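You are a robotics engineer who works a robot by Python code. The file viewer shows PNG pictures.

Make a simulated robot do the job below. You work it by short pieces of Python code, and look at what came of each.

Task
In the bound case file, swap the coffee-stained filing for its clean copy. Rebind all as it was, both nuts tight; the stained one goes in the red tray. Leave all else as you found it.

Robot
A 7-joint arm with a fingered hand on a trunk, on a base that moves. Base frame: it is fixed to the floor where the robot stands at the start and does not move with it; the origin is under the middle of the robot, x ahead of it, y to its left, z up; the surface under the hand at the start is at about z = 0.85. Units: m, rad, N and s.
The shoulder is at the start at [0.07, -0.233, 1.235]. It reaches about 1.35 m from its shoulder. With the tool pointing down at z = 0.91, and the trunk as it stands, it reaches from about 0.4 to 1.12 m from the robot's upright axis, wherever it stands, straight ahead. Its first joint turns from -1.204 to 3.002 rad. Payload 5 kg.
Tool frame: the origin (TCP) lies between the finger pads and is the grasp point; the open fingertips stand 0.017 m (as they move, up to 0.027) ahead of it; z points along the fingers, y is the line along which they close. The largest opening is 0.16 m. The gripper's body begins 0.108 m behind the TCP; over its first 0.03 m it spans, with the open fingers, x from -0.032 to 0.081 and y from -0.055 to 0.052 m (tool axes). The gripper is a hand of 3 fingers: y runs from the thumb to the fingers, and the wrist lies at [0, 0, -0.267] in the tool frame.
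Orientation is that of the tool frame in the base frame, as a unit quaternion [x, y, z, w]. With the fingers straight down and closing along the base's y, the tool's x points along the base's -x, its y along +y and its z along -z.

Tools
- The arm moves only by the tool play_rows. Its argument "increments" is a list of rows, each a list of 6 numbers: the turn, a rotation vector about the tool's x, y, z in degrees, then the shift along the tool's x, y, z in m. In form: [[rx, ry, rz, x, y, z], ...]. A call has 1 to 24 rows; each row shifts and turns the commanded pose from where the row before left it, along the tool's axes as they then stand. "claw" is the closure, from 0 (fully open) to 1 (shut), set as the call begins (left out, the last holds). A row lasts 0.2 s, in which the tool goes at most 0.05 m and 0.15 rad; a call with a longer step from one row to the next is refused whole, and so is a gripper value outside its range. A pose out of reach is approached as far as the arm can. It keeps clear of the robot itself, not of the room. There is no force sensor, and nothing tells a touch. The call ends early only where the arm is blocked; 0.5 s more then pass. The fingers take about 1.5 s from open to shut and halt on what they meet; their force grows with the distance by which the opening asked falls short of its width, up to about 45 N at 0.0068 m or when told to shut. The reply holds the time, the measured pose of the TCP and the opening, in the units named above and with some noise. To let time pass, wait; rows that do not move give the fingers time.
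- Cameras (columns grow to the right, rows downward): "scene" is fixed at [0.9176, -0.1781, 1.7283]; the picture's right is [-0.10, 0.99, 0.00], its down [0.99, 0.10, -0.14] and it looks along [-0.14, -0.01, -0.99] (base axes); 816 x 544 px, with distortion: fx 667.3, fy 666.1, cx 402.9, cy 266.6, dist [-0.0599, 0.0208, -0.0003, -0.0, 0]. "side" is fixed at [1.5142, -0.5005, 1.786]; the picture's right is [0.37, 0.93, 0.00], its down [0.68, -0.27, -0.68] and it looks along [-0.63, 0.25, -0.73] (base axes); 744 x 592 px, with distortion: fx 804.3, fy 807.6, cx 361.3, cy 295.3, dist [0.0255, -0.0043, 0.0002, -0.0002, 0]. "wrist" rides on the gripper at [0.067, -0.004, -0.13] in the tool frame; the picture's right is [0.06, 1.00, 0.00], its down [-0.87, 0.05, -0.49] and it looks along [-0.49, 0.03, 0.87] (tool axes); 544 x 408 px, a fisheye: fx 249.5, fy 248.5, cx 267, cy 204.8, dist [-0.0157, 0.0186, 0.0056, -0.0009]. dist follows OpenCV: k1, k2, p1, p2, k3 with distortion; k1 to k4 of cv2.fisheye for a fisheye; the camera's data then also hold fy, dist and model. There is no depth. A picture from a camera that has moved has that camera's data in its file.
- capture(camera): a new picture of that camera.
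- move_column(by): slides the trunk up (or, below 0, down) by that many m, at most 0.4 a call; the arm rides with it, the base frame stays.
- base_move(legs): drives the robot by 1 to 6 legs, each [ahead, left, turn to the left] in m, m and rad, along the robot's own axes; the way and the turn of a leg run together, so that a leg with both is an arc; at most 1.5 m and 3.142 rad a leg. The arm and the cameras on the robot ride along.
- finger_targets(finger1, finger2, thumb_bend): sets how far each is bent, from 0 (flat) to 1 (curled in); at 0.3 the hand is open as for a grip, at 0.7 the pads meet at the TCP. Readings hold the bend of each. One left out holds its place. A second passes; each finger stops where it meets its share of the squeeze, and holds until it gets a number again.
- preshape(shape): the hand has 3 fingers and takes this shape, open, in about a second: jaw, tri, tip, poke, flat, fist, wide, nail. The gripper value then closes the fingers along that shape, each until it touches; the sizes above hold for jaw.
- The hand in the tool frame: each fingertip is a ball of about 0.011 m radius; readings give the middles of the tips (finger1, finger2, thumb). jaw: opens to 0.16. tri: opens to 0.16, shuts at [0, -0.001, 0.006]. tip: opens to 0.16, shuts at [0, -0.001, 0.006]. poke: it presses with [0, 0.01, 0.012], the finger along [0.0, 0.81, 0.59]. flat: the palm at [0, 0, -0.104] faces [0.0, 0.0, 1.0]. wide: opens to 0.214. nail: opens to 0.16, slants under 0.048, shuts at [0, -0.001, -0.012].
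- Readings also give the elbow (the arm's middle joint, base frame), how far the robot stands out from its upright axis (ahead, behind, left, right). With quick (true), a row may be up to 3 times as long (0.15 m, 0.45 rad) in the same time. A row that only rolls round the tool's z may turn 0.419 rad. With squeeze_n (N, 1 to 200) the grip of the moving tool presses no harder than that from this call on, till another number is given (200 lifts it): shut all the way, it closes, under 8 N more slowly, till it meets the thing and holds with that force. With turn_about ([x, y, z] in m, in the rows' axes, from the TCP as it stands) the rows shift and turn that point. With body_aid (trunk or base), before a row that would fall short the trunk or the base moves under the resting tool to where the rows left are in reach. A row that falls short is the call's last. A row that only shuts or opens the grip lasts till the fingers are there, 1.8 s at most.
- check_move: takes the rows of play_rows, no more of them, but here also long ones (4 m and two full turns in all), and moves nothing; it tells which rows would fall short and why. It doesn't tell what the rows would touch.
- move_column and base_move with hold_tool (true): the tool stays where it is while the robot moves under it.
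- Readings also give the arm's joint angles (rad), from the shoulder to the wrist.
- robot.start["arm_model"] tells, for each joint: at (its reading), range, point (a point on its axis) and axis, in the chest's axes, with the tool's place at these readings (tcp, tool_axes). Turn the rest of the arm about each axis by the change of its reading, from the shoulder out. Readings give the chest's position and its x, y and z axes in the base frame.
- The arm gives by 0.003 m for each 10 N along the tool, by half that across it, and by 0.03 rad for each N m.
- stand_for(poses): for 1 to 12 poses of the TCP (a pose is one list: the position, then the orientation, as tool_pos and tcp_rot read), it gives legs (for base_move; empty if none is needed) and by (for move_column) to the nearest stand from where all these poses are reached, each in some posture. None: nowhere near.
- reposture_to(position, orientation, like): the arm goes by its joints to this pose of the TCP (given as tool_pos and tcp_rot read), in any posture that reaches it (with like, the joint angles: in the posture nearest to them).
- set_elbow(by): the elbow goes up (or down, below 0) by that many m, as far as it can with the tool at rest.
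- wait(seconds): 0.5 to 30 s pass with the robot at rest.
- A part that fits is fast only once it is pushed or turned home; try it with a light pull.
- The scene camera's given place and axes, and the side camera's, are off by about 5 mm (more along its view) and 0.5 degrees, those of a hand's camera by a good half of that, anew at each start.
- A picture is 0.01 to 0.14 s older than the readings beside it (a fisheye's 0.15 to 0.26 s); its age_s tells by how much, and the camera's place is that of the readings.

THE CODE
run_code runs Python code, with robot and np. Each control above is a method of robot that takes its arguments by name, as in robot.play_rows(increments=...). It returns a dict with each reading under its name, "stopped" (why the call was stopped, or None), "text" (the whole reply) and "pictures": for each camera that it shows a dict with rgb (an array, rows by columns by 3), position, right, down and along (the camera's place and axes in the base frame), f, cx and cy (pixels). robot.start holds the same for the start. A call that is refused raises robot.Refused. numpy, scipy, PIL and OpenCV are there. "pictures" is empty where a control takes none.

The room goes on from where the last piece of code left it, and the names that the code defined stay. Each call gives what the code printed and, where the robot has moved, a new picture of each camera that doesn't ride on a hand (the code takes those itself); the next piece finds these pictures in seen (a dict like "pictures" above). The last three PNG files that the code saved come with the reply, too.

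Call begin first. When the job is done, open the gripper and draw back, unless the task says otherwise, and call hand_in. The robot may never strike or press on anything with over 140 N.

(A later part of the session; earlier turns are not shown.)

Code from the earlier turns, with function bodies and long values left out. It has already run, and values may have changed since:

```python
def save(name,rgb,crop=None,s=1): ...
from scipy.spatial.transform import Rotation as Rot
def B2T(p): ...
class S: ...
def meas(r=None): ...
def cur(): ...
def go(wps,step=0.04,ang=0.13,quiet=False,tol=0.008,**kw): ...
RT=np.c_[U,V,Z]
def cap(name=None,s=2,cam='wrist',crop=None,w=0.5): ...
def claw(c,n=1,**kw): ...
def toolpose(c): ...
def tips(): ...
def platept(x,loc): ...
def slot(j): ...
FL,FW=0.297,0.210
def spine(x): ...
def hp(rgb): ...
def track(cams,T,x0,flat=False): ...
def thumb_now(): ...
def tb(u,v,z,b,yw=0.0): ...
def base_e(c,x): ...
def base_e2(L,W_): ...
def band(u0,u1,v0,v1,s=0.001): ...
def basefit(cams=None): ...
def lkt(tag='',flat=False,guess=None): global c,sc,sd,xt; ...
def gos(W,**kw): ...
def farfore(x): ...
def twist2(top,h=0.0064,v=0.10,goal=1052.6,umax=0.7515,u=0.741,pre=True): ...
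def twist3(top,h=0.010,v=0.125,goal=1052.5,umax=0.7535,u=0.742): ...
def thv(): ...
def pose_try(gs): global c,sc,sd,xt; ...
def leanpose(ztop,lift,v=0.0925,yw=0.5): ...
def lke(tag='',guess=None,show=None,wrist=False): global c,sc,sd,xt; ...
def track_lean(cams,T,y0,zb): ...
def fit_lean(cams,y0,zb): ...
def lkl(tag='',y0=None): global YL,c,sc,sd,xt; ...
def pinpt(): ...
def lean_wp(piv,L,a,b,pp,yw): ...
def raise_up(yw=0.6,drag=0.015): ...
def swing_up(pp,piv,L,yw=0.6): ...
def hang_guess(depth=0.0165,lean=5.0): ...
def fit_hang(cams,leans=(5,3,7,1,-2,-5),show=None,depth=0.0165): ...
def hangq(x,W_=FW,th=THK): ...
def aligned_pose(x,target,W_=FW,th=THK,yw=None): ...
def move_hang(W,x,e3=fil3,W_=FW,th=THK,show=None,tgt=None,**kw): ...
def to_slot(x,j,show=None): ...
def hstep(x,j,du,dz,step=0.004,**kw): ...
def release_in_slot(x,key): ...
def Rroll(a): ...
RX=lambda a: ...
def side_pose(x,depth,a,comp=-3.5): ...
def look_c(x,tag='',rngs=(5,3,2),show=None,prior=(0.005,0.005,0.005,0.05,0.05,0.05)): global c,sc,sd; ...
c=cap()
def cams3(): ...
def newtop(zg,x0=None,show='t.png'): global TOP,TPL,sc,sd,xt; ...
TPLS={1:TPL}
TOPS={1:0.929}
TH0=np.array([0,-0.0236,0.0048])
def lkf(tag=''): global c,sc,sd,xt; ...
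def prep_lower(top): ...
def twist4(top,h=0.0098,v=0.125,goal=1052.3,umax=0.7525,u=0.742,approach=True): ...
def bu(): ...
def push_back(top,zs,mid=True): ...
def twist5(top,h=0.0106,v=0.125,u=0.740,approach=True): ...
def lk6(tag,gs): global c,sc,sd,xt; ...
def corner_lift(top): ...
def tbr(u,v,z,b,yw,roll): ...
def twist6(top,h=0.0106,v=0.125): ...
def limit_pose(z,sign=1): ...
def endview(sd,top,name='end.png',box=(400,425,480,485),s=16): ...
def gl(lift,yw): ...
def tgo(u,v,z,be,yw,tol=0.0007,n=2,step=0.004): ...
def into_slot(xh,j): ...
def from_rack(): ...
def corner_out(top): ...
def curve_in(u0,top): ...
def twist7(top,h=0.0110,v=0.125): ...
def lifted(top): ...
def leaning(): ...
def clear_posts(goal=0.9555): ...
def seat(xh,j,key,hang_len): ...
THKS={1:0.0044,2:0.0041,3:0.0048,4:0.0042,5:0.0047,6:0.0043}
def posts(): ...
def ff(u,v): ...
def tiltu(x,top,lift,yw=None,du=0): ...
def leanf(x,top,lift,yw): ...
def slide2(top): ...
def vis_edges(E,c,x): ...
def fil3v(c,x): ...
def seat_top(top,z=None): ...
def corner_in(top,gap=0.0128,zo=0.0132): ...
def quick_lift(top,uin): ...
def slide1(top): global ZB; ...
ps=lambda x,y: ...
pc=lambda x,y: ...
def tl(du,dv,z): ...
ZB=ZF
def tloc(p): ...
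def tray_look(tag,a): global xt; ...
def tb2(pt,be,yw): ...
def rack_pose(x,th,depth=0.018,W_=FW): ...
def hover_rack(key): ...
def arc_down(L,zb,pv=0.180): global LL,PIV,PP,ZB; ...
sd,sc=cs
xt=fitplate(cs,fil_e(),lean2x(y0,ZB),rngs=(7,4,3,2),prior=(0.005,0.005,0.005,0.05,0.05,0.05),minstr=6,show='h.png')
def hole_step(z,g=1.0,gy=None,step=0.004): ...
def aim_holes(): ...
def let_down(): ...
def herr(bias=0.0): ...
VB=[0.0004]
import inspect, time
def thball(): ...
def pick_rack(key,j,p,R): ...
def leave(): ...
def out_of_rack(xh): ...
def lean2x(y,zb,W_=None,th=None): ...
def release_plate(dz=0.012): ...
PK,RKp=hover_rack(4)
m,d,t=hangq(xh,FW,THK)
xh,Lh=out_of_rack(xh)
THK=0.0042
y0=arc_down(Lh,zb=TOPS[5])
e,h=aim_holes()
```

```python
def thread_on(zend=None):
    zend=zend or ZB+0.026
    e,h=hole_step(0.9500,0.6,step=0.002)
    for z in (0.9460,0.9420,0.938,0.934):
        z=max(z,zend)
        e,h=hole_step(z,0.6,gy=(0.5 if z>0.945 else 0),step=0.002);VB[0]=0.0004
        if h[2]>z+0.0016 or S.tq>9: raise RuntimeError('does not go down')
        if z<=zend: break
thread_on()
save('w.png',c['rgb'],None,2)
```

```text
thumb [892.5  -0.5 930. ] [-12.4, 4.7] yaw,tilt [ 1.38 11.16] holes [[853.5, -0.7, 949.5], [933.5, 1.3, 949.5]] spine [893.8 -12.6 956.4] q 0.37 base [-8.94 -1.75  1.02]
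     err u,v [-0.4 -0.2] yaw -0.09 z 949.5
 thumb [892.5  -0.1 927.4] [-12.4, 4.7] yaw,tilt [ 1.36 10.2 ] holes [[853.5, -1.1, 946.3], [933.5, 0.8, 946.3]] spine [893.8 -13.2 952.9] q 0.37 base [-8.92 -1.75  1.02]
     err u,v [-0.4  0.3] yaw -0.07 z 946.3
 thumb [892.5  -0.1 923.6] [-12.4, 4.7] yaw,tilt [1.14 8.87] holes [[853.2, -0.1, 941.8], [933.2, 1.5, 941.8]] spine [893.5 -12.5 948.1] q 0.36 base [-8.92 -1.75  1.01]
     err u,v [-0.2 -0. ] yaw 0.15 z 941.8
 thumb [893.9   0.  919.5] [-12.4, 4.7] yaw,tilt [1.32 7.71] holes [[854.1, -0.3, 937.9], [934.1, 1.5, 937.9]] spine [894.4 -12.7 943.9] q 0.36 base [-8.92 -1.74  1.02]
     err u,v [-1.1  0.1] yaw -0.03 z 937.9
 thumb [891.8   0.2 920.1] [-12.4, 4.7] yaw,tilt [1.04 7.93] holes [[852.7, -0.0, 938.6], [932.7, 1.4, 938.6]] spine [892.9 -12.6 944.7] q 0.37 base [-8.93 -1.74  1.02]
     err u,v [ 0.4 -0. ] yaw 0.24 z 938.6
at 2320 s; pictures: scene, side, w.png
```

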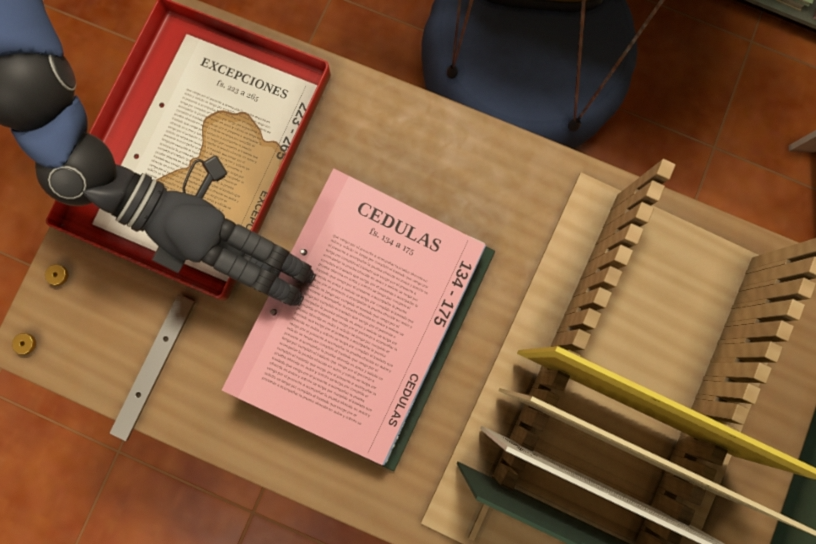

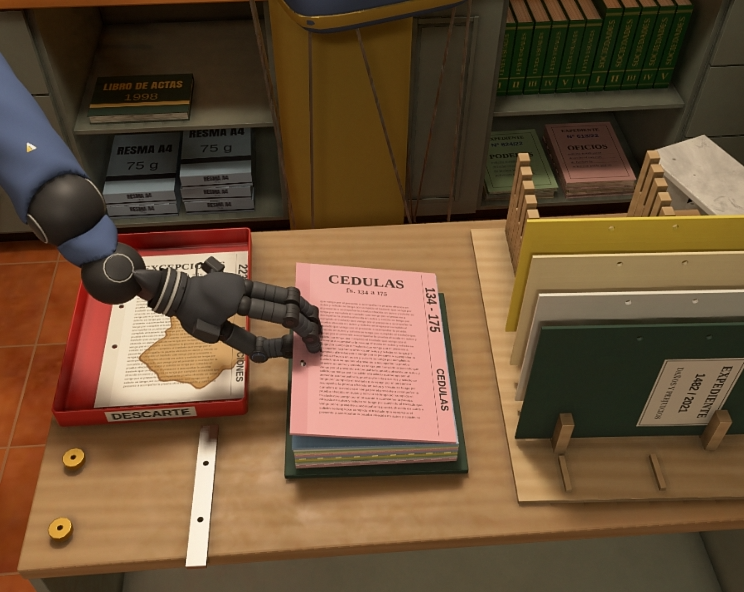

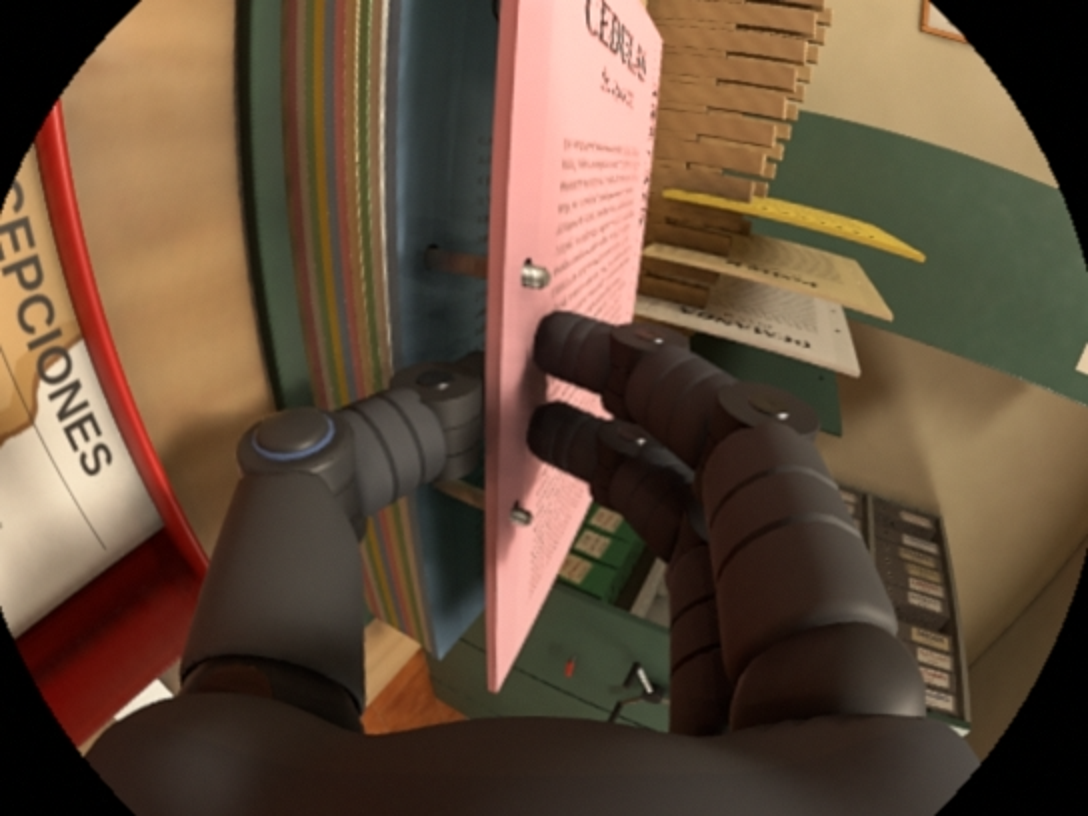

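```python
release_plate()
save('w2.png',c['rgb'],None,2)
assert abs(np.degrees(YL[3]))<0.4
leave();THK=THKS[3];PK,RKp=hover_rack(3);print(PK)
```

```text
open thumb [892.9   1.3 919.3] [-14.0, 4.3] yaw,tilt [1.2  8.17] holes [[853.2, -0.0, 939.5], [933.2, 1.6, 939.5]] spine [893.5 -12.5 945.6] q 0.37 base [-8.92 -1.74  1.02]
ball [893.    5.4 927.7]
out thumb [892.   -7.6 916.3] [-14.0, 4.3] yaw,tilt [1.04 7.71] holes [[852.5, -1.4, 937.9], [932.5, 0.0, 937.9]] spine [892.7 -14.  943.9] q 0.37 base [-8.92 -1.74  1.02]
   ball [892.   -3.2 923.9]
out thumb [892.4 -12.7 916.8] [-12.7, 4.5] yaw,tilt [1.04 7.73] holes [[852.5, -1.4, 938.0], [932.5, 0.0, 938.0]] spine [892.7 -14.  944. ] q 0.36 base [-8.91 -1.75  1.02]
   ball [892.7  -8.4 926.2]
out thumb [892.3 -17.8 913.6] [-12.7, 4.5] yaw,tilt [1.04 7.73] holes [[852.5, -1.4, 938.0], [932.5, 0.1, 938.0]] spine [892.7 -14.  944. ] q 0.36 base [-8.91 -1.75  1.02]
   ball [891.7 -12.8 922.8]
out thumb [891.4 -27.3 914.8] [-12.7, 4.5] yaw,tilt [1.04 7.73] holes [[852.5, -1.4, 938.0], [932.5, 0.1, 938.0]] spine [892.7 -14.  944. ] q 0.35 base [-8.91 -1.74  1.02]
   ball [890.7 -22.4 924.7]
out thumb [892.6 -30.3 913.3] [-12.7, 4.5] yaw,tilt [1.04 7.73] holes [[852.5, -1.4, 938.0], [932.5, 0.1, 938.0]] spine [892.7 -14.  944. ] q 0.35 base [-8.92 -1.74  1.02]
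   ball [892.9 -25.3 922.7]
out thumb [892.1 -39.9 915.8] [-12.7, 4.5] yaw,tilt [1.04 7.73] holes [[852.5, -1.4, 938.0], [932.5, 0.1, 938.0]] spine [892.7 -14.  944. ] q 0.35 base [-8.91 -1.75  1.02]
   ball [892.2 -33.8 925.8]
Traceback (most recent call last):
  File "code239", line 3, in <module>
    assert abs(np.degrees(YL[3]))<0.4
           ^^^^^^^^^^^^^^^^^^^^^^^^^^
AssertionError
at 2330 s; pictures: scene, side, w2.png
```

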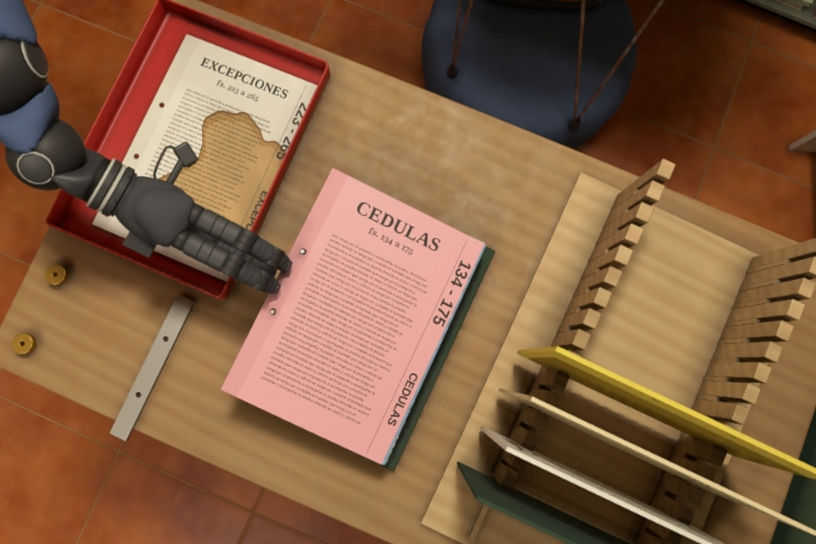

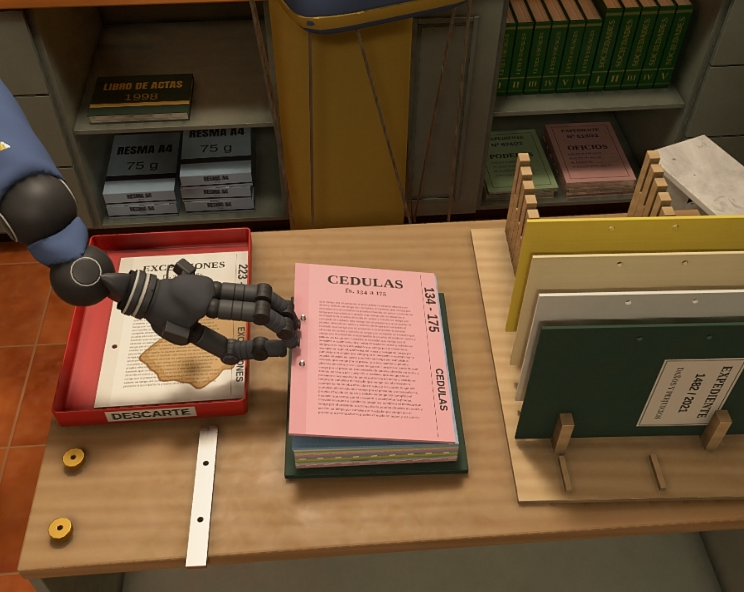

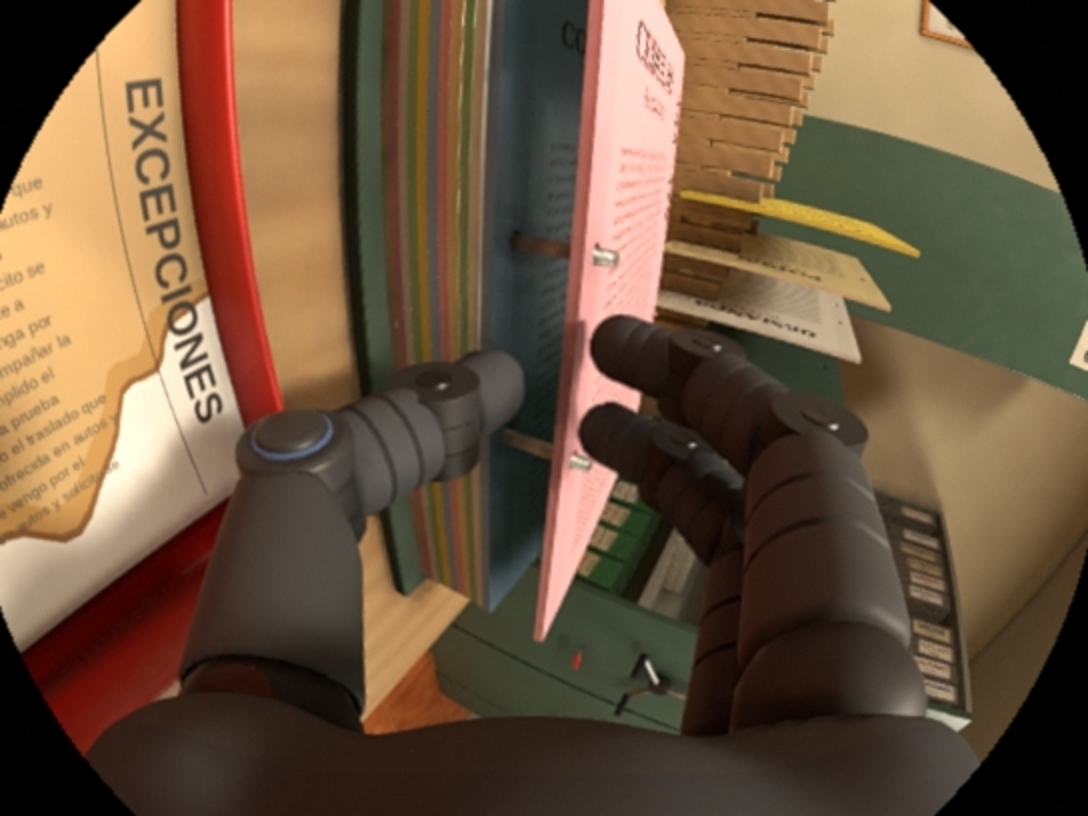

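```python
def ball_to(u,v,z,step=0.006):
    b=thball();go([(cur()+np.r_[u,v,z]-b,None)],step=step,quiet=True)
def press_down():
    pu,pv,_=posts();zt=platept(xt,[0,-0.095,0])[2]
    b=thball();ball_to(pu,b[1],zt+0.017,0.012);ball_to(pu,pv-0.005,zt+0.017);lkl('above')
    for i in range(14):
        zt=platept(xt,[0,-0.095,0])[2];b=thball()
        if abs(np.degrees(YL[3]))<0.3: return
        z=max(min(b[2]-0.002,zt+0.011-0.002),ZB+THK+0.011)
        go([(cur()+[0,0,max(z-b[2],-0.006)],None)],step=0.003,quiet=True)
        y=YL.copy();lkl('press')
        if S.tq>0.6 or True:
            y[3]=0;y2,q2=fit_lean([sd,sc],y,ZB);y1,q1=fit_lean([sd,sc],YL,ZB)
            if q2<q1-0.05: lkl('  flat?',y2)
        print('   ball',np.round(thball()*1000,1))
        if thball()[2]<platept(xt,[0,-0.095,0])[2]+0.004: raise RuntimeError('does not yield')
press_down();save('w.png',c['rgb'],None,2)
```

```text
above thumb [893.   -9.9 950.2] [-12.7, 4.5] yaw,tilt [1.04 7.73] holes [[852.5, -1.4, 937.9], [932.5, 0.0, 937.9]] spine [892.7 -14.  944. ] q 0.37 base [-8.93 -1.75  1.02]
press thumb [892.4 -10.2 944.2] [-12.7, 4.5] yaw,tilt [1.31 2.46] holes [[853.3, -1.5, 920.0], [933.3, 0.3, 920.0]] spine [893.6 -14.4 924.8] q 0.72 base [-8.93 -1.74  1.01]
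   ball [892.7  -5.2 953.7]
press thumb [892.7  -9.9 937.5] [-12.7, 4.5] yaw,tilt [ 1.36 -0.06] holes [[853.4, -1.5, 911.4], [933.4, 0.4, 911.4]] spine [893.7 -14.6 915.6] q 0.35 base [-8.93 -1.75  1.01]
   ball [892.2  -4.8 946.8]
at 2336 s; pictures: scene, side, w.png
```

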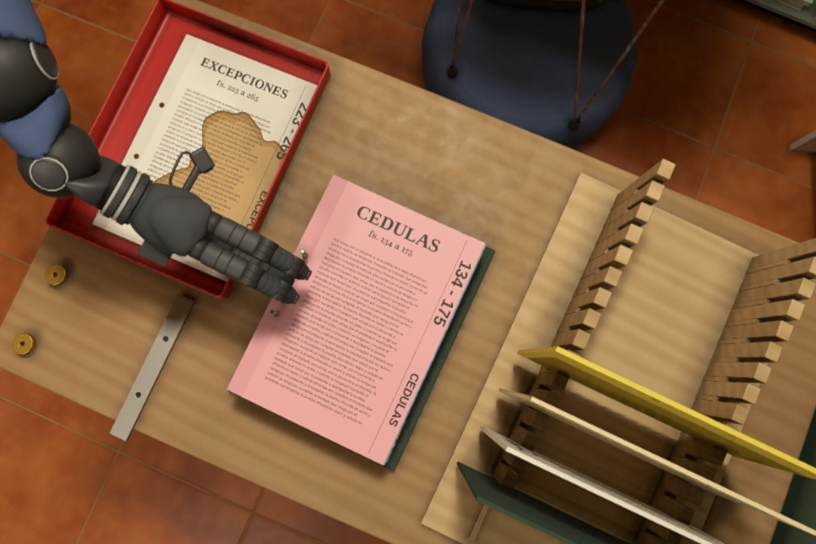

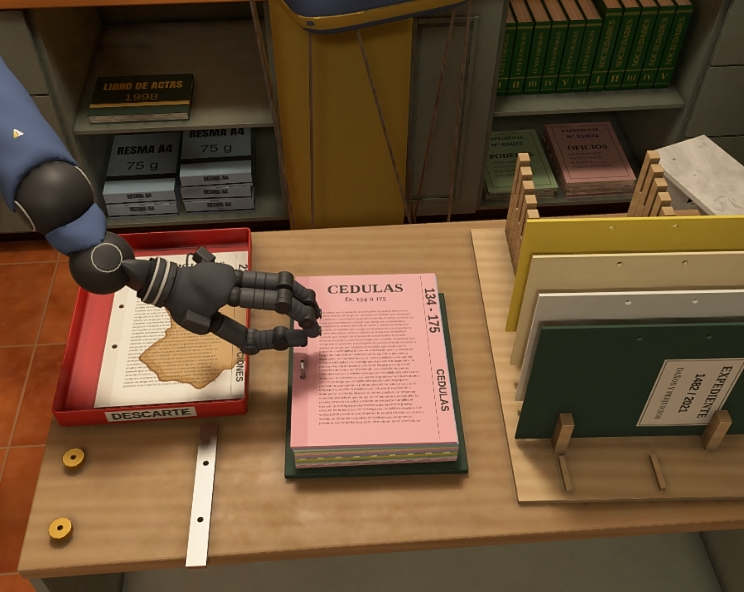

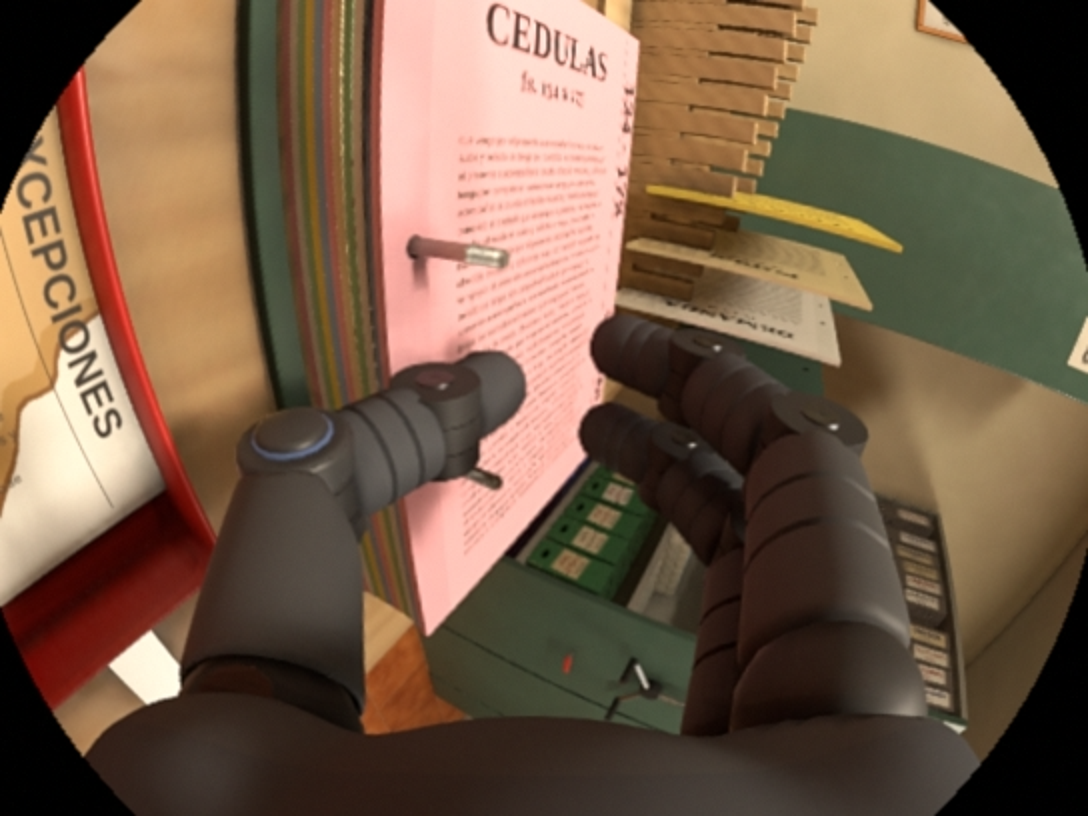

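```python
leave();THK=THKS[3];PK,RKp=hover_rack(3);print(PK)
```

```text
[[15.3, 22.5, 6.2], [-14.7, 21.2, 6.0], [0.2, -22.4, 5.5]] tool vs aim [ 0.3  1.4 40.9]
[0.8364 0.4357 1.0935]
at 2351 s; pictures: scene, side, w.png
```

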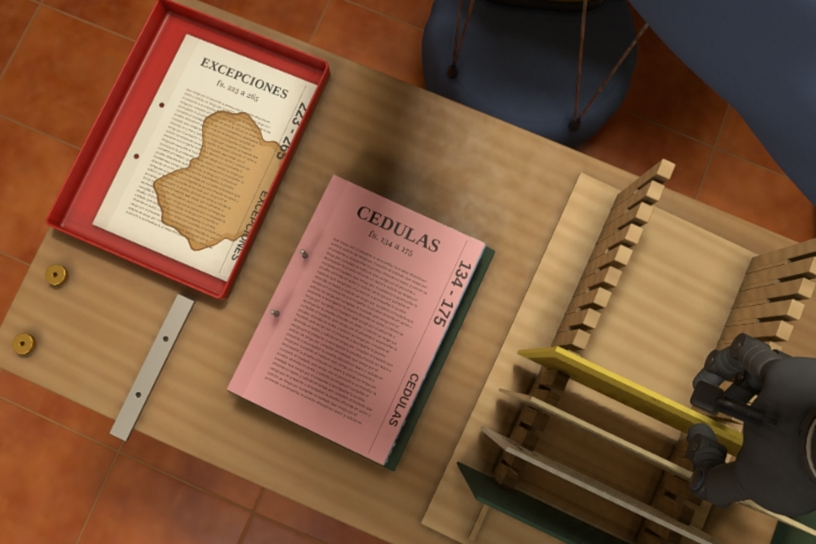

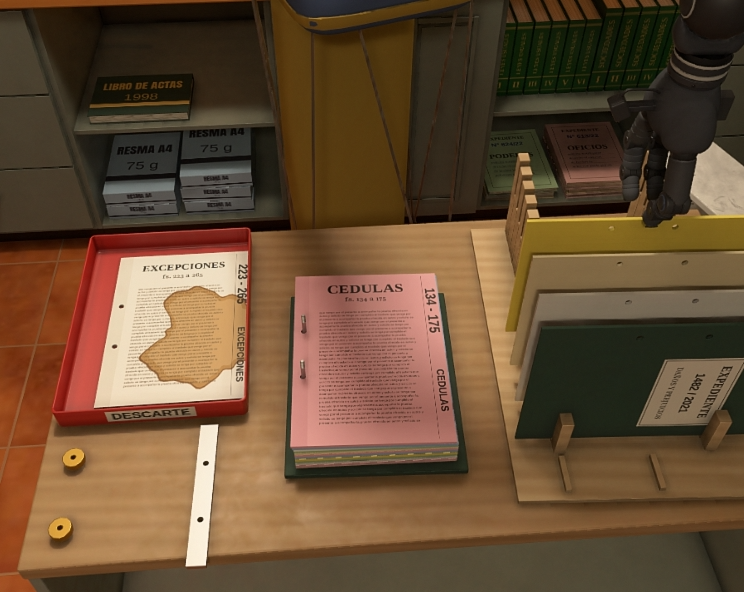

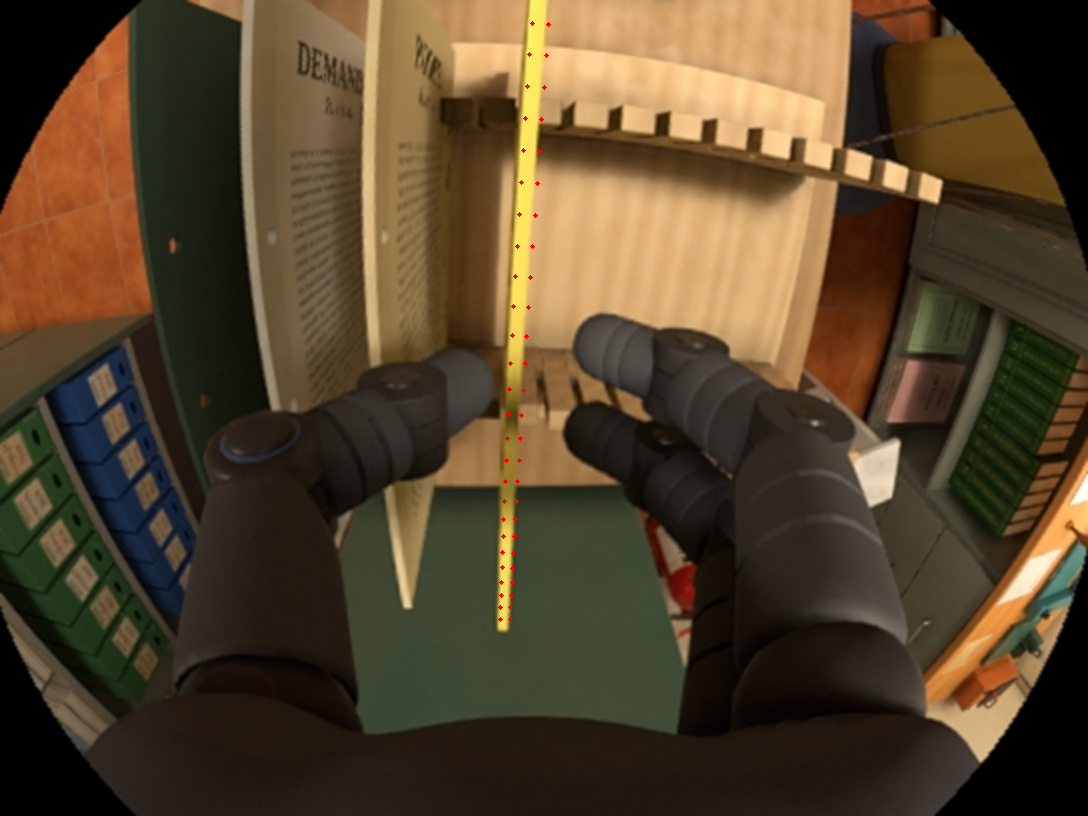

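```python
xh=pick_rack(3,6,PK,RKp)
m,d,t=hangq(xh,FW,THK)
assert m[2]-slot(6)[2]>0.025 and abs(m[0]-slot(6)[0])<0.012
xh,Lh=out_of_rack(xh)
```

```text
[[15.1, 5.9, 4.8], [-15.2, 6.2, 6.5], [0.2, -14.8, 3.9]] 0.0031
bottom [840.4 434.  913.2] yaw 0.67 roll -0.38 lean -0.07
     sd [0.09 0.1  0.19] [0.06 0.05 0.07] inl 106/121 vs carried [ 0.3 -1.6 -0.4] vs slot [ -0.7  -2.6 -47.7] gap 0.0031
bottom [843.1 436.5 997.7] yaw -0.25 roll 0.04 lean -0.85
     sd [0.08 0.1  0.16] [0.05 0.05 0.06] inl 106/118 vs carried [ 2.7  2.5 -0.5] vs slot [ 1.9 -0.1 36.8] gap 0.0028
bottom [895.2 111.9 998.3] yaw -0.64 roll 0.22 lean -3.6
     sd [0.04 0.07 0.08] [0.03 0.03 0.04] inl 181/197 vs carried [0.2 0.8 0.4]  gap 0.0028
lean start 5 sd [0.04 0.07 0.08] [0.03 0.03 0.04] inl 178/196
bottom [895.4 111.9 998.3] yaw -0.64 roll 0.23 lean -3.61
pinch pt [ 884.4  109.4 1185.5] bottom [895.4 111.9 998.3] len 0.18755544433716392 [[15.1, 5.9, 4.8], [-15.1, 5.2, 6.1], [0.2, -14.8, 3.9]]
at 2366 s; pictures: scene, side, h.png
```

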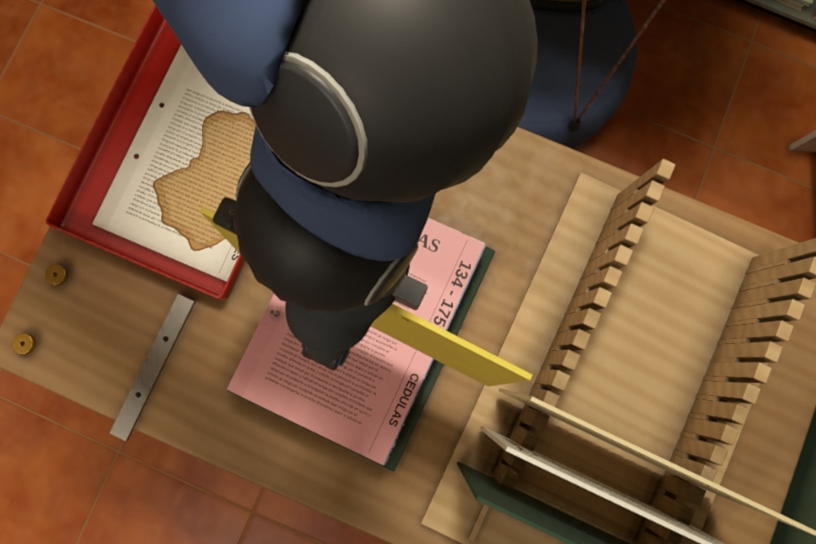

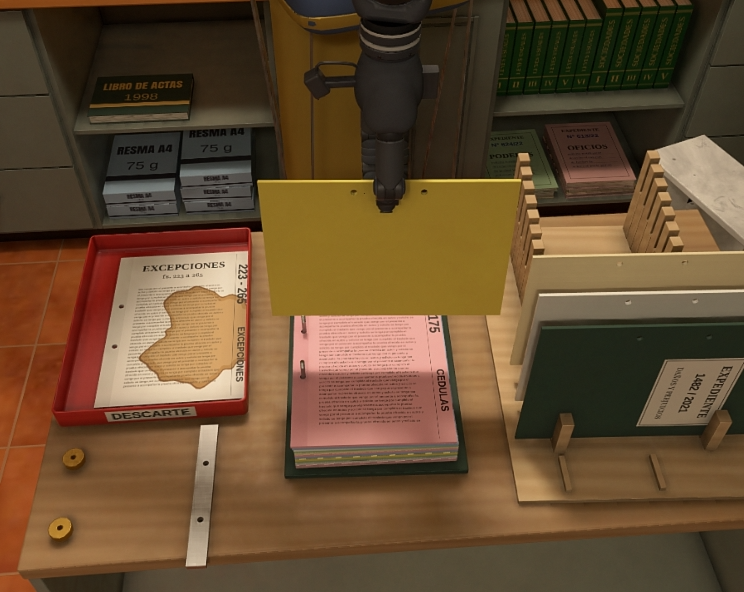

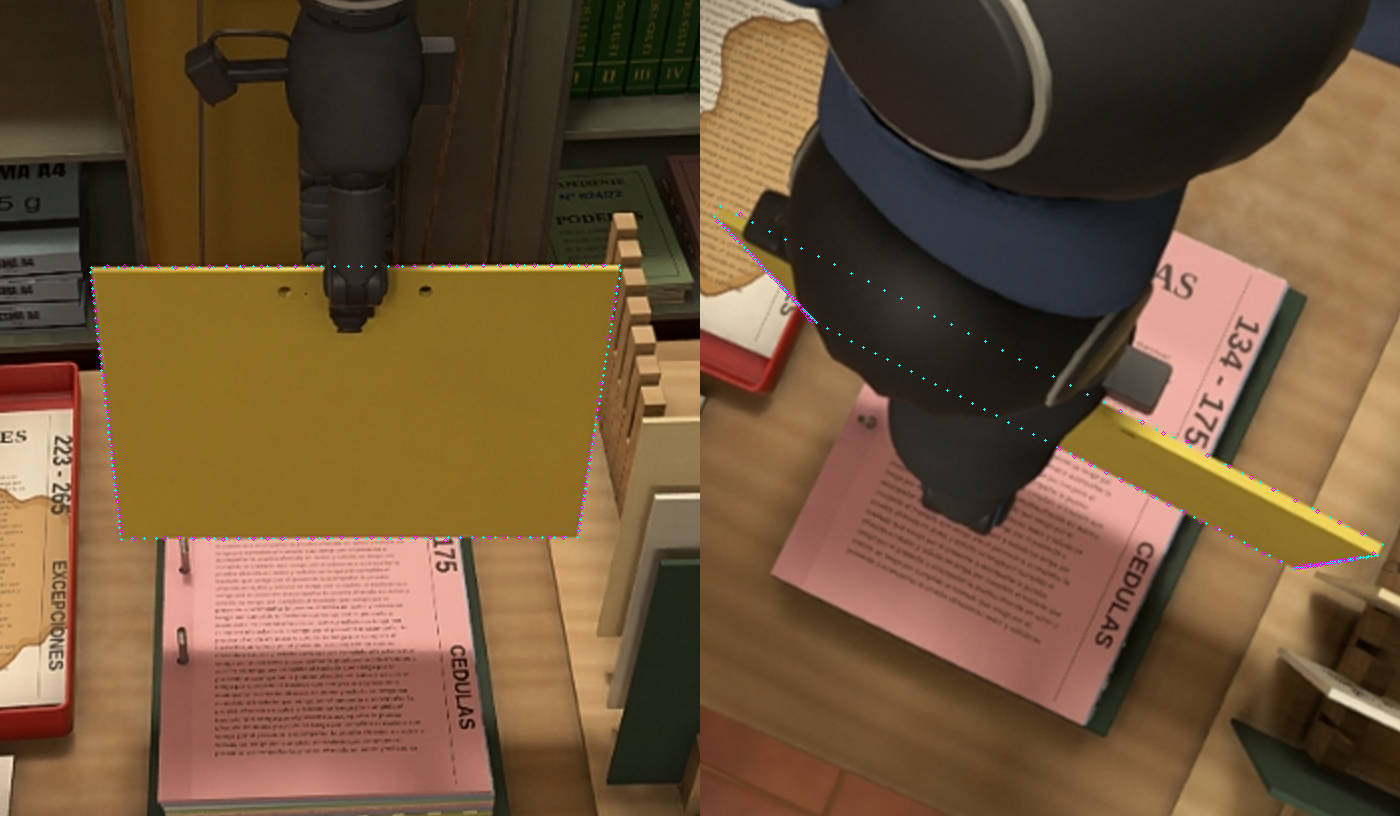

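```python
TPL=TPLS[3];THK=0.0048
y0=arc_down(Lh,zb=TOPS[4]);lkl('',y0)
e,h=herr();print(np.round(e*1000,1))
assert abs(e[0])<0.008 and abs(e[1])<0.009 and abs(np.degrees(YL[3])-26)<2
claw(1,1,squeeze_n=20);VB[0]=0
e,h=aim_holes()
assert max(abs(e[0]),abs(e[1])+0.04*abs(e[2]))<0.0008
thread_on(ZB+0.0237)
save('w.png',c['rgb'],None,2)
```

```text
thumb [893.2   2.2 985.5] [-14.8, 3.9] yaw,tilt [-0.9  27.17] holes [[850.0, 3.1, 1005.2], [930.0, 1.8, 1005.2]] spine [ 889.8   -7.8 1015.9] q 0.86 base [-8.92 -1.74  1.01]
[ 3.  -2.6 38.2]
 thumb [897.3   0.8 955.5] [-16.3, 4.7] yaw,tilt [-0.92 16.84] holes [[846.6, 1.7, 972.5], [926.5, 0.4, 972.5]] spine [886.4 -11.  981.1] q 0.82 base [-8.92 -1.73  1.02]
     err u,v [ 6.5 -1.2] yaw 2.21 z 972.5
 thumb [902.3  -0.8 948.3] [-16.3, 4.7] yaw,tilt [ 0.37 14.26] holes [[851.0, -0.8, 964.0], [931.0, -0.3, 964.0]] spine [891.1 -12.9 972.1] q 0.81 base [-8.91 -1.74  1.02]
     err u,v [2.1 0.5] yaw 0.92 z 964.0
 thumb [904.6  -1.  945.3] [-16.3, 4.7] yaw,tilt [ 1.01 13.25] holes [[846.7, -0.7, 960.7], [926.6, 0.8, 960.7]] spine [886.9 -12.5 968.5] q 0.8 base [-8.92 -1.74  1.02]
     err u,v [ 6.4 -0. ] yaw 0.28 z 960.7
 thumb [909.6  -1.3 941. ] [-16.3, 4.7] yaw,tilt [ 2.38 11.96] holes [[859.0, -2.0, 956.3], [938.9, 1.4, 956.3]] spine [899.5 -13.  963.9] q 0.8 base [-8.92 -1.74  1.02]
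     err u,v [-5.9  0.4] yaw -1.09 z 956.3
 thumb [904.8  -1.7 937.6] [-16.3, 4.7] yaw,tilt [ 1.47 11.17] holes [[854.2, -1.5, 953.7], [934.2, 0.6, 953.7]] spine [894.5 -13.2 961.1] q 0.81 base [-8.93 -1.75  1.02]
     err u,v [-1.2  0.5] yaw -0.18 z 953.7
 thumb [904.4   0.2 938.5] [-16.3, 4.7] yaw,tilt [ 1.15 11.42] holes [[853.4, 0.3, 954.5], [933.4, 1.9, 954.5]] spine [893.6 -11.7 962. ] q 0.81 base [-8.94 -1.75  1.02]
     err u,v [-0.4 -1. ] yaw 0.14 z 954.5
 thumb [905.4  -1.2 938.6] [-16.3, 4.7] yaw,tilt [ 1.37 11.38] holes [[847.3, -0.4, 954.4], [927.3, 1.5, 954.4]] spine [887.6 -12.3 961.9] q 0.8 base [-8.93 -1.75  1.02]
     err u,v [ 5.8 -0.4] yaw -0.08 z 954.4
 thumb [908.3  -1.1 936.8] [-16.3, 4.7] yaw,tilt [ 2.16 10.93] holes [[851.2, -1.6, 952.9], [931.2, 1.4, 952.9]] spine [891.7 -13.  960.2] q 0.8 base [-8.94 -1.75  1.02]
     err u,v [1.8 0.2] yaw -0.87 z 952.9
 thumb [909.4  -1.9 937.8] [-16.3, 4.7] yaw,tilt [ 2.29 11.11] holes [[852.1, -1.7, 953.5], [932.0, 1.5, 953.5]] spine [892.6 -12.9 960.9] q 0.8 base [-8.93 -1.74  1.02]
     err u,v [1.  0.2] yaw -1.0 z 953.5
Traceback (most recent call last):
  File "code243", line 7, in <module>
    assert max(abs(e[0]),abs(e[1])+0.04*abs(e[2]))<0.0008
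           ^^^^^^^^^^^^^^^^^^^^^^^^^^^^^^^^^^^^^^^^^^^^^^
AssertionError
at 2390 s; pictures: scene, side
```

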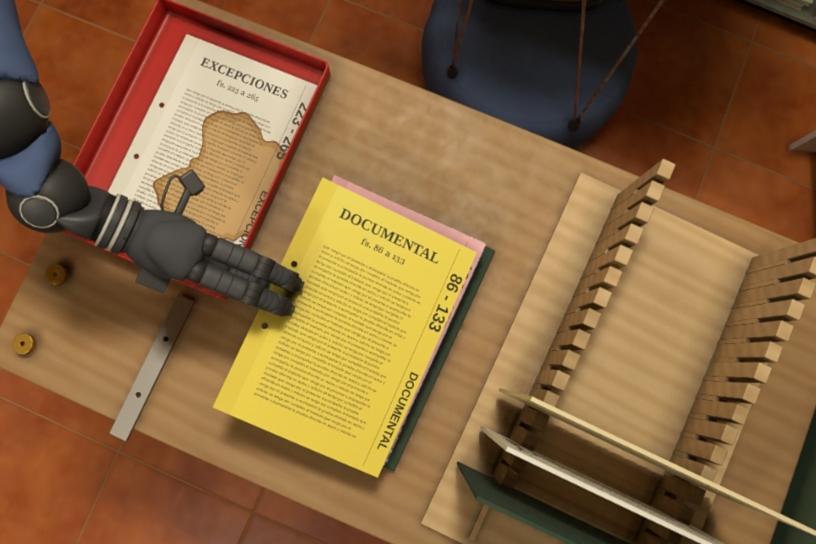

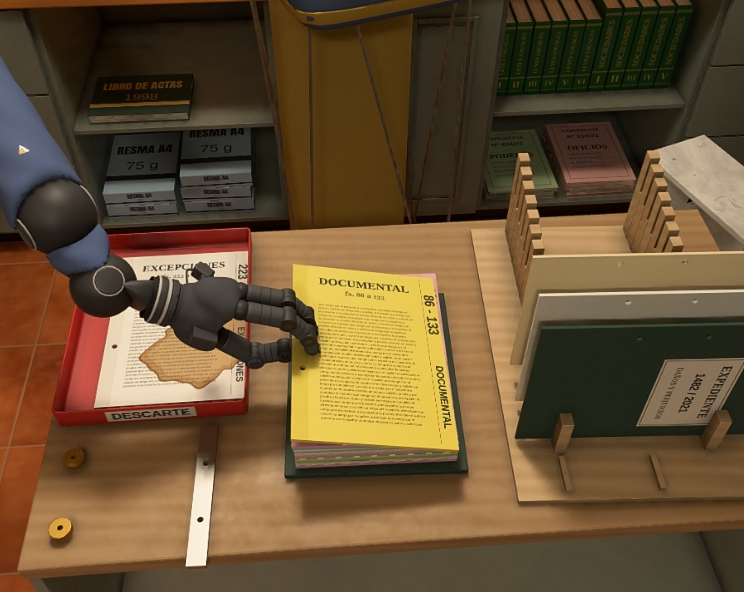

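```python
def wide_lean(cams,y0,zb,dus=np.arange(-0.008,0.0081,0.002),dys=(0,-1.2,1.2),dvs=(0,)):
    res=[]
    for dy in dys:
        for dv in dvs:
            for du in dus:
                y,q=track_lean(cams,TPL,y0+np.r_[du,dv,np.radians(dy),0],zb);res.append((q,y))
        if min(r[0] for r in res)<0.5: break
    res.sort(key=lambda r:r[0]);return res
t0=time.time();res=wide_lean([sd,sc],YL+[0.018,0,0,0],ZB);print(time.time()-t0)
for q,y in res[:6]: print(round(q,2),np.round(y[:2]*1000,1),np.round(np.degrees(y[2:]),2))
```

```text
14.821276426315308
0.36 [911.6   1. ] [ 2.31 11.12]
0.36 [911.6   1. ] [ 2.31 11.12]
0.36 [911.6   1. ] [ 2.31 11.12]
0.36 [911.6   1. ] [ 2.31 11.12]
0.8 [918.1   1.2] [ 2.25 11.17]
0.8 [918.1   1.2] [ 2.29 11.16]
at 2390 s; pictures: none, as the robot has not moved
```

```python
def lkl(tag='',y0=None):
    global xt,c,sd,sc,YL
    c=cap();sd=cap(cam='side',w=0);sc=cap(cam='scene',w=0);y0=YL if y0 is None else y0
    YL,q=fit_lean([sd,sc],y0,ZB)
    if q>0.6:
        r=wide_lean([sd,sc],y0,ZB,dus=(0,0.003,-0.003,0.006,-0.006),dys=(0,-1.5,1.5,-3,3))[0]
        if r[0]<q: q,YL=r
    xt=lean2x(YL,ZB);S.lq=q
    p,R=toolpose(c);p2,R2=meas();S.th=B2T((p+R@TH0+p2+R2@TH0)/2)
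    hs=[np.round(platept(xt,[a*0.04,-0.091,-THK])*1000,1).tolist() for a in(-1,1)]
    print(tag,'thumb',np.round(S.th*1000,1),tips()[2][1:],'yaw,tilt',np.round(np.degrees(YL[2:]),2),'holes',hs,'spine',spine(xt),'q',round(q,2),'base',basefit([sd,sc]))
_hs=hole_step
def hole_step(z,g=1.0,gy=None,step=0.004):
    if S.lq>0.6: raise RuntimeError('lost track')
    return _hs(z,g,gy,step)
lkl('',res[0][1]);VB[0]=0
e,h=hole_step(0.960,0.0,gy=0)
e,h=hole_step(0.960,0.5,gy=0)
e,h=hole_step(0.960,0.8,gy=0.5)
e,h=hole_step(0.960,0.8)
save('w.png',c['rgb'],None,2)
```

```text
thumb [909.4  -1.9 937.8] [-16.3, 4.7] yaw,tilt [ 2.3  11.12] holes [[871.7, -1.1, 953.5], [951.6, 2.1, 953.5]] spine [912.1 -12.3 960.9] q 0.36 base [-8.93 -1.75  1.02]
 thumb [909.1  -1.6 943.7] [-16.5, 4.6] yaw,tilt [ 2.36 13.  ] holes [[871.6, -1.2, 959.8], [951.5, 2.1, 959.8]] spine [912.  -12.1 967.6] q 0.37 base [-8.94 -1.74  1.02]
     err u,v [-18.5  -0.4] yaw -1.07 z 959.8
 thumb [900.4  -2.  944.9] [-16.5, 4.6] yaw,tilt [ 0.63 13.41] holes [[862.1, -0.1, 961.2], [942.1, 0.8, 961.2]] spine [902.2 -12.2 969.1] q 0.37 base [-8.92 -1.74  1.02]
     err u,v [-9.1 -0.3] yaw 0.66 z 961.2
 thumb [892.2  -2.7 942.8] [-16.5, 4.6] yaw,tilt [-0.28 12.88] holes [[854.4, -0.0, 959.4], [934.4, -0.4, 959.4]] spine [894.3 -12.8 967.2] q 0.36 base [-8.92 -1.74  1.03]
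     err u,v [-1.3  0.3] yaw 1.58 z 959.4
 thumb [891.6  -1.7 944.2] [-16.6, 4.2] yaw,tilt [-0.27 13.18] holes [[853.3, 0.3, 960.4], [933.3, -0.1, 960.4]] spine [893.2 -12.5 968.3] q 0.36 base [-8.92 -1.73  1.02]
     err u,v [-0.2 -0.1] yaw 1.56 z 960.4
at 2396 s; pictures: scene, side, w.png
```

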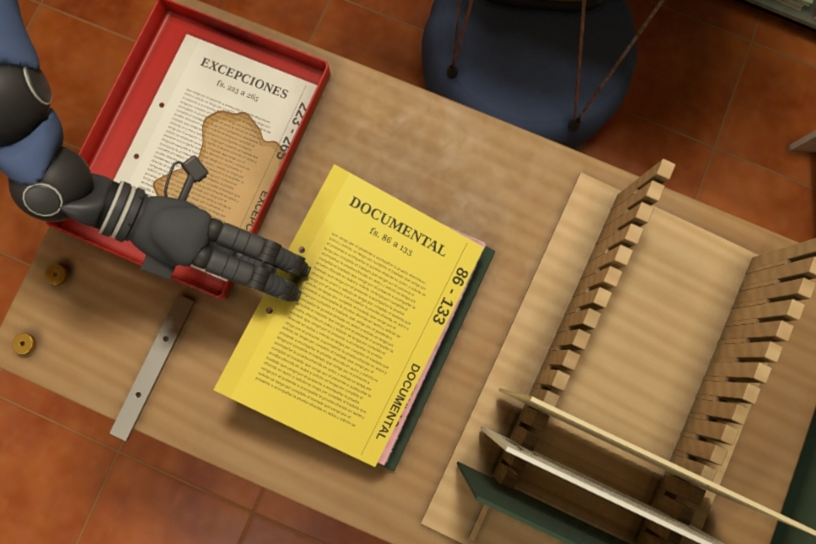

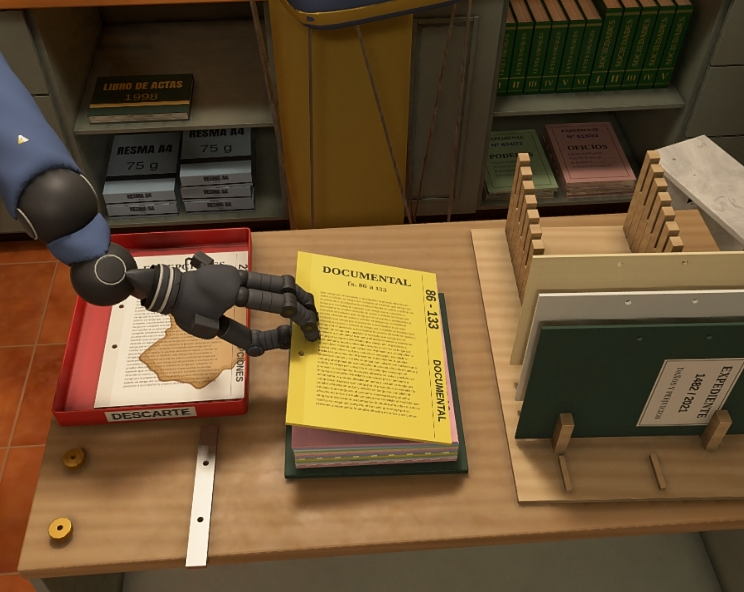

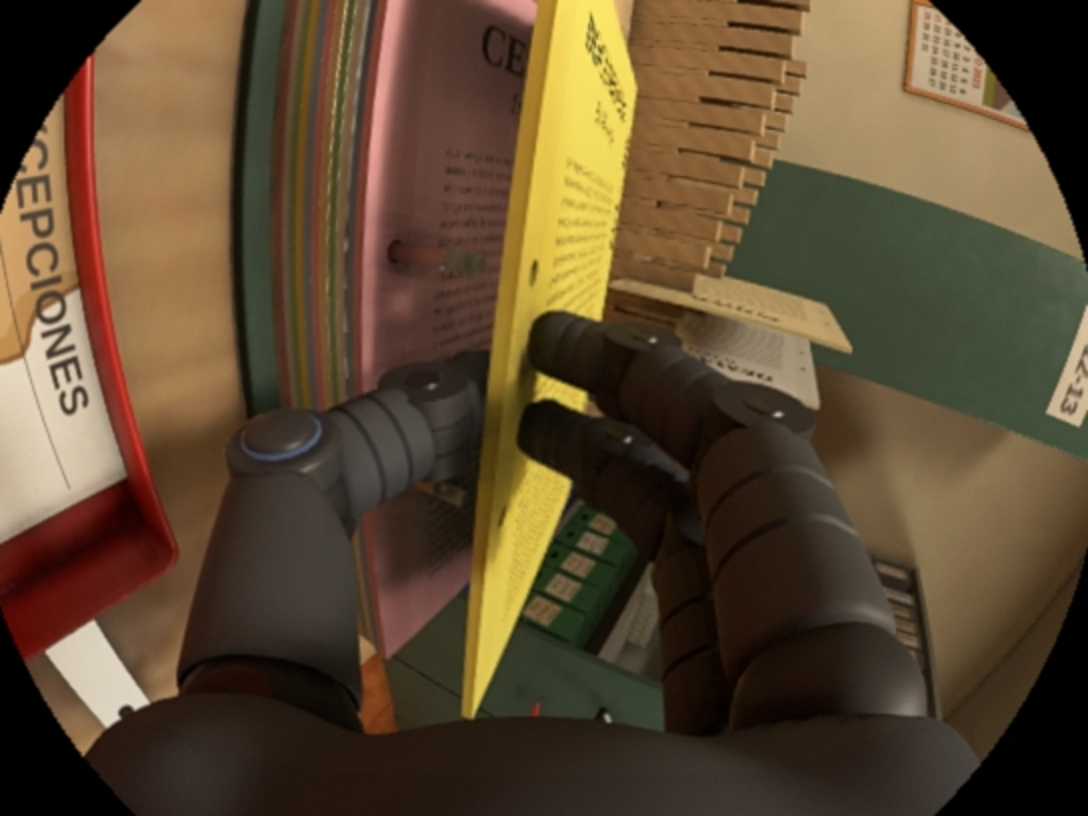

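```python
x6=track([sd,sc],TPL,xt);print(np.round(np.degrees(x6[3:]),2),S.tq,[np.round(platept(x6,[a*0.1485,b*FW/2,-THK])*1000,1).tolist() for a,b in((-1,-1),(1,-1),(1,1),(-1,1))])
Rt=RT.T@S.R; print(np.round(Rt,3),np.degrees(np.arctan2(-Rt[0,2],Rt[1,2]))); print(tips())
```

```text
[-13.22   0.04  -0.26] 0.3625768319869056 [[744.7, -12.8, 963.7], [1041.7, -14.2, 963.6], [1042.7, 190.2, 915.6], [745.7, 191.6, 915.7]]
[[-0.993 -0.055 -0.1  ]
 [-0.114  0.482  0.869]
 [-0.     0.875 -0.485]] 6.5519857478214405
[[15.2, 7.6, 5.8], [-15.3, 5.8, 6.0], [-0.3, -16.6, 4.2]]
at 2396 s; pictures: none, as the robot has not moved
```

```python
def fore_err():
    pu,pv,yw=posts();f=platept(xt,[0,FW/2,-THK]);return f[0]-(pu-(f[1]-pv)*np.tan(yw))
def shift_u(du,dyaw=0.0):
    Q=Rot.from_rotvec([0,0,np.radians(dyaw)]).as_matrix();h=herr()[1]
    go([(h+Q@(cur()-h)+[du,0,0],RT@Q@RT.T@S.R)],step=0.003,quiet=True);lkl('',YL+[du,0,-du/0.196*-0.5,0]);print('    fore err',round(fore_err()*1000,1))
print(fore_err())
for i in range(4):
    fe=fore_err()
    if fe<0.0008 or YL[0]<posts()[0]-0.012: break
    shift_u(-min(fe,0.005))
```

```text
0.005419459522808312
 thumb [887.4  -1.4 943.6] [-16.6, 4.2] yaw,tilt [-0.41 13.02] holes [[849.0, 1.0, 959.9], [929.0, 0.5, 959.9]] spine [888.9 -11.8 967.7] q 0.36 base [-8.93 -1.74  1.02]
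    fore err 1.7
 thumb [886.   -1.4 943.4] [-16.6, 4.2] yaw,tilt [-0.45 13.1 ] holes [[846.9, 0.8, 960.1], [926.9, 0.2, 960.1]] spine [886.8 -12.  968. ] q 0.37 base [-8.93 -1.74  1.03]
    fore err -0.4
at 2398 s; pictures: scene, side
```

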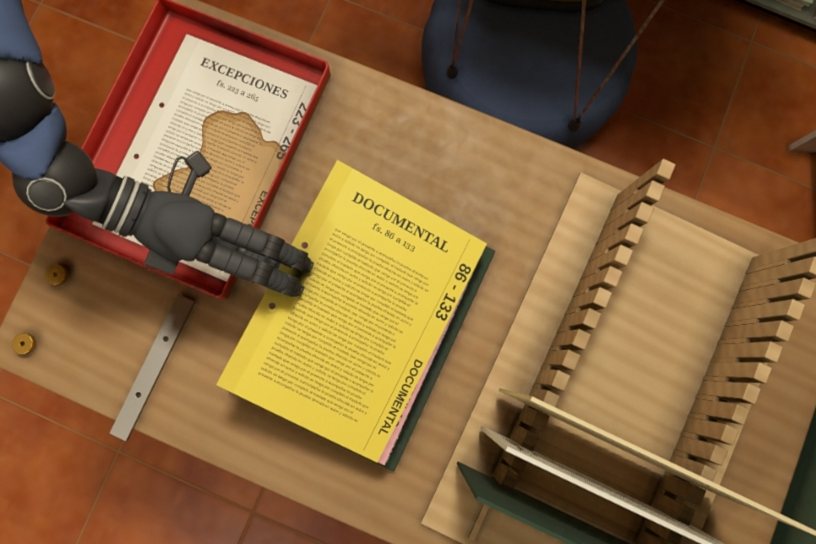

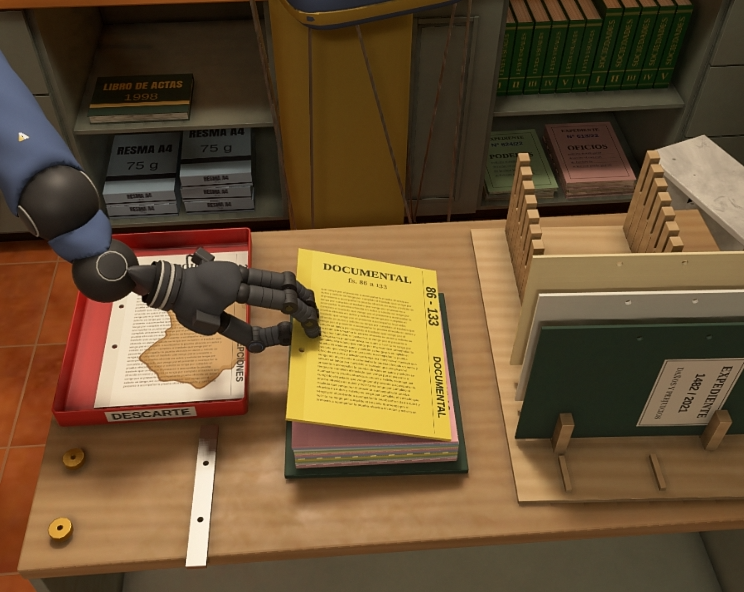

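```python
shift_u(0.0055,-0.8)
e,h=aim_holes()
save('w.png',c['rgb'],None,2)
```

```text
thumb [891.4  -1.7 943. ] [-16.6, 4.2] yaw,tilt [ 0.93 13.1 ] holes [[853.5, -0.5, 960.1], [933.5, 0.8, 960.1]] spine [893.7 -12.4 968. ] q 0.37 base [-8.93 -1.74  1.02]
    fore err 1.7
 thumb [891.3  -2.3 940.1] [-16.6, 4.2] yaw,tilt [ 0.82 12.1 ] holes [[853.1, -0.8, 956.8], [933.1, 0.3, 956.8]] spine [893.3 -12.9 964.4] q 0.36 base [-8.93 -1.74  1.02]
     err u,v [-0.1  0.3] yaw 0.48 z 956.8
 thumb [891.4  -1.8 938.1] [-16.6, 4.2] yaw,tilt [ 0.63 11.49] holes [[852.6, -0.2, 954.8], [932.6, 0.7, 954.8]] spine [892.8 -12.5 962.3] q 0.36 base [-8.93 -1.74  1.02]
     err u,v [ 0.4 -0.1] yaw 0.67 z 954.8
at 2402 s; pictures: scene, side, w.png
```

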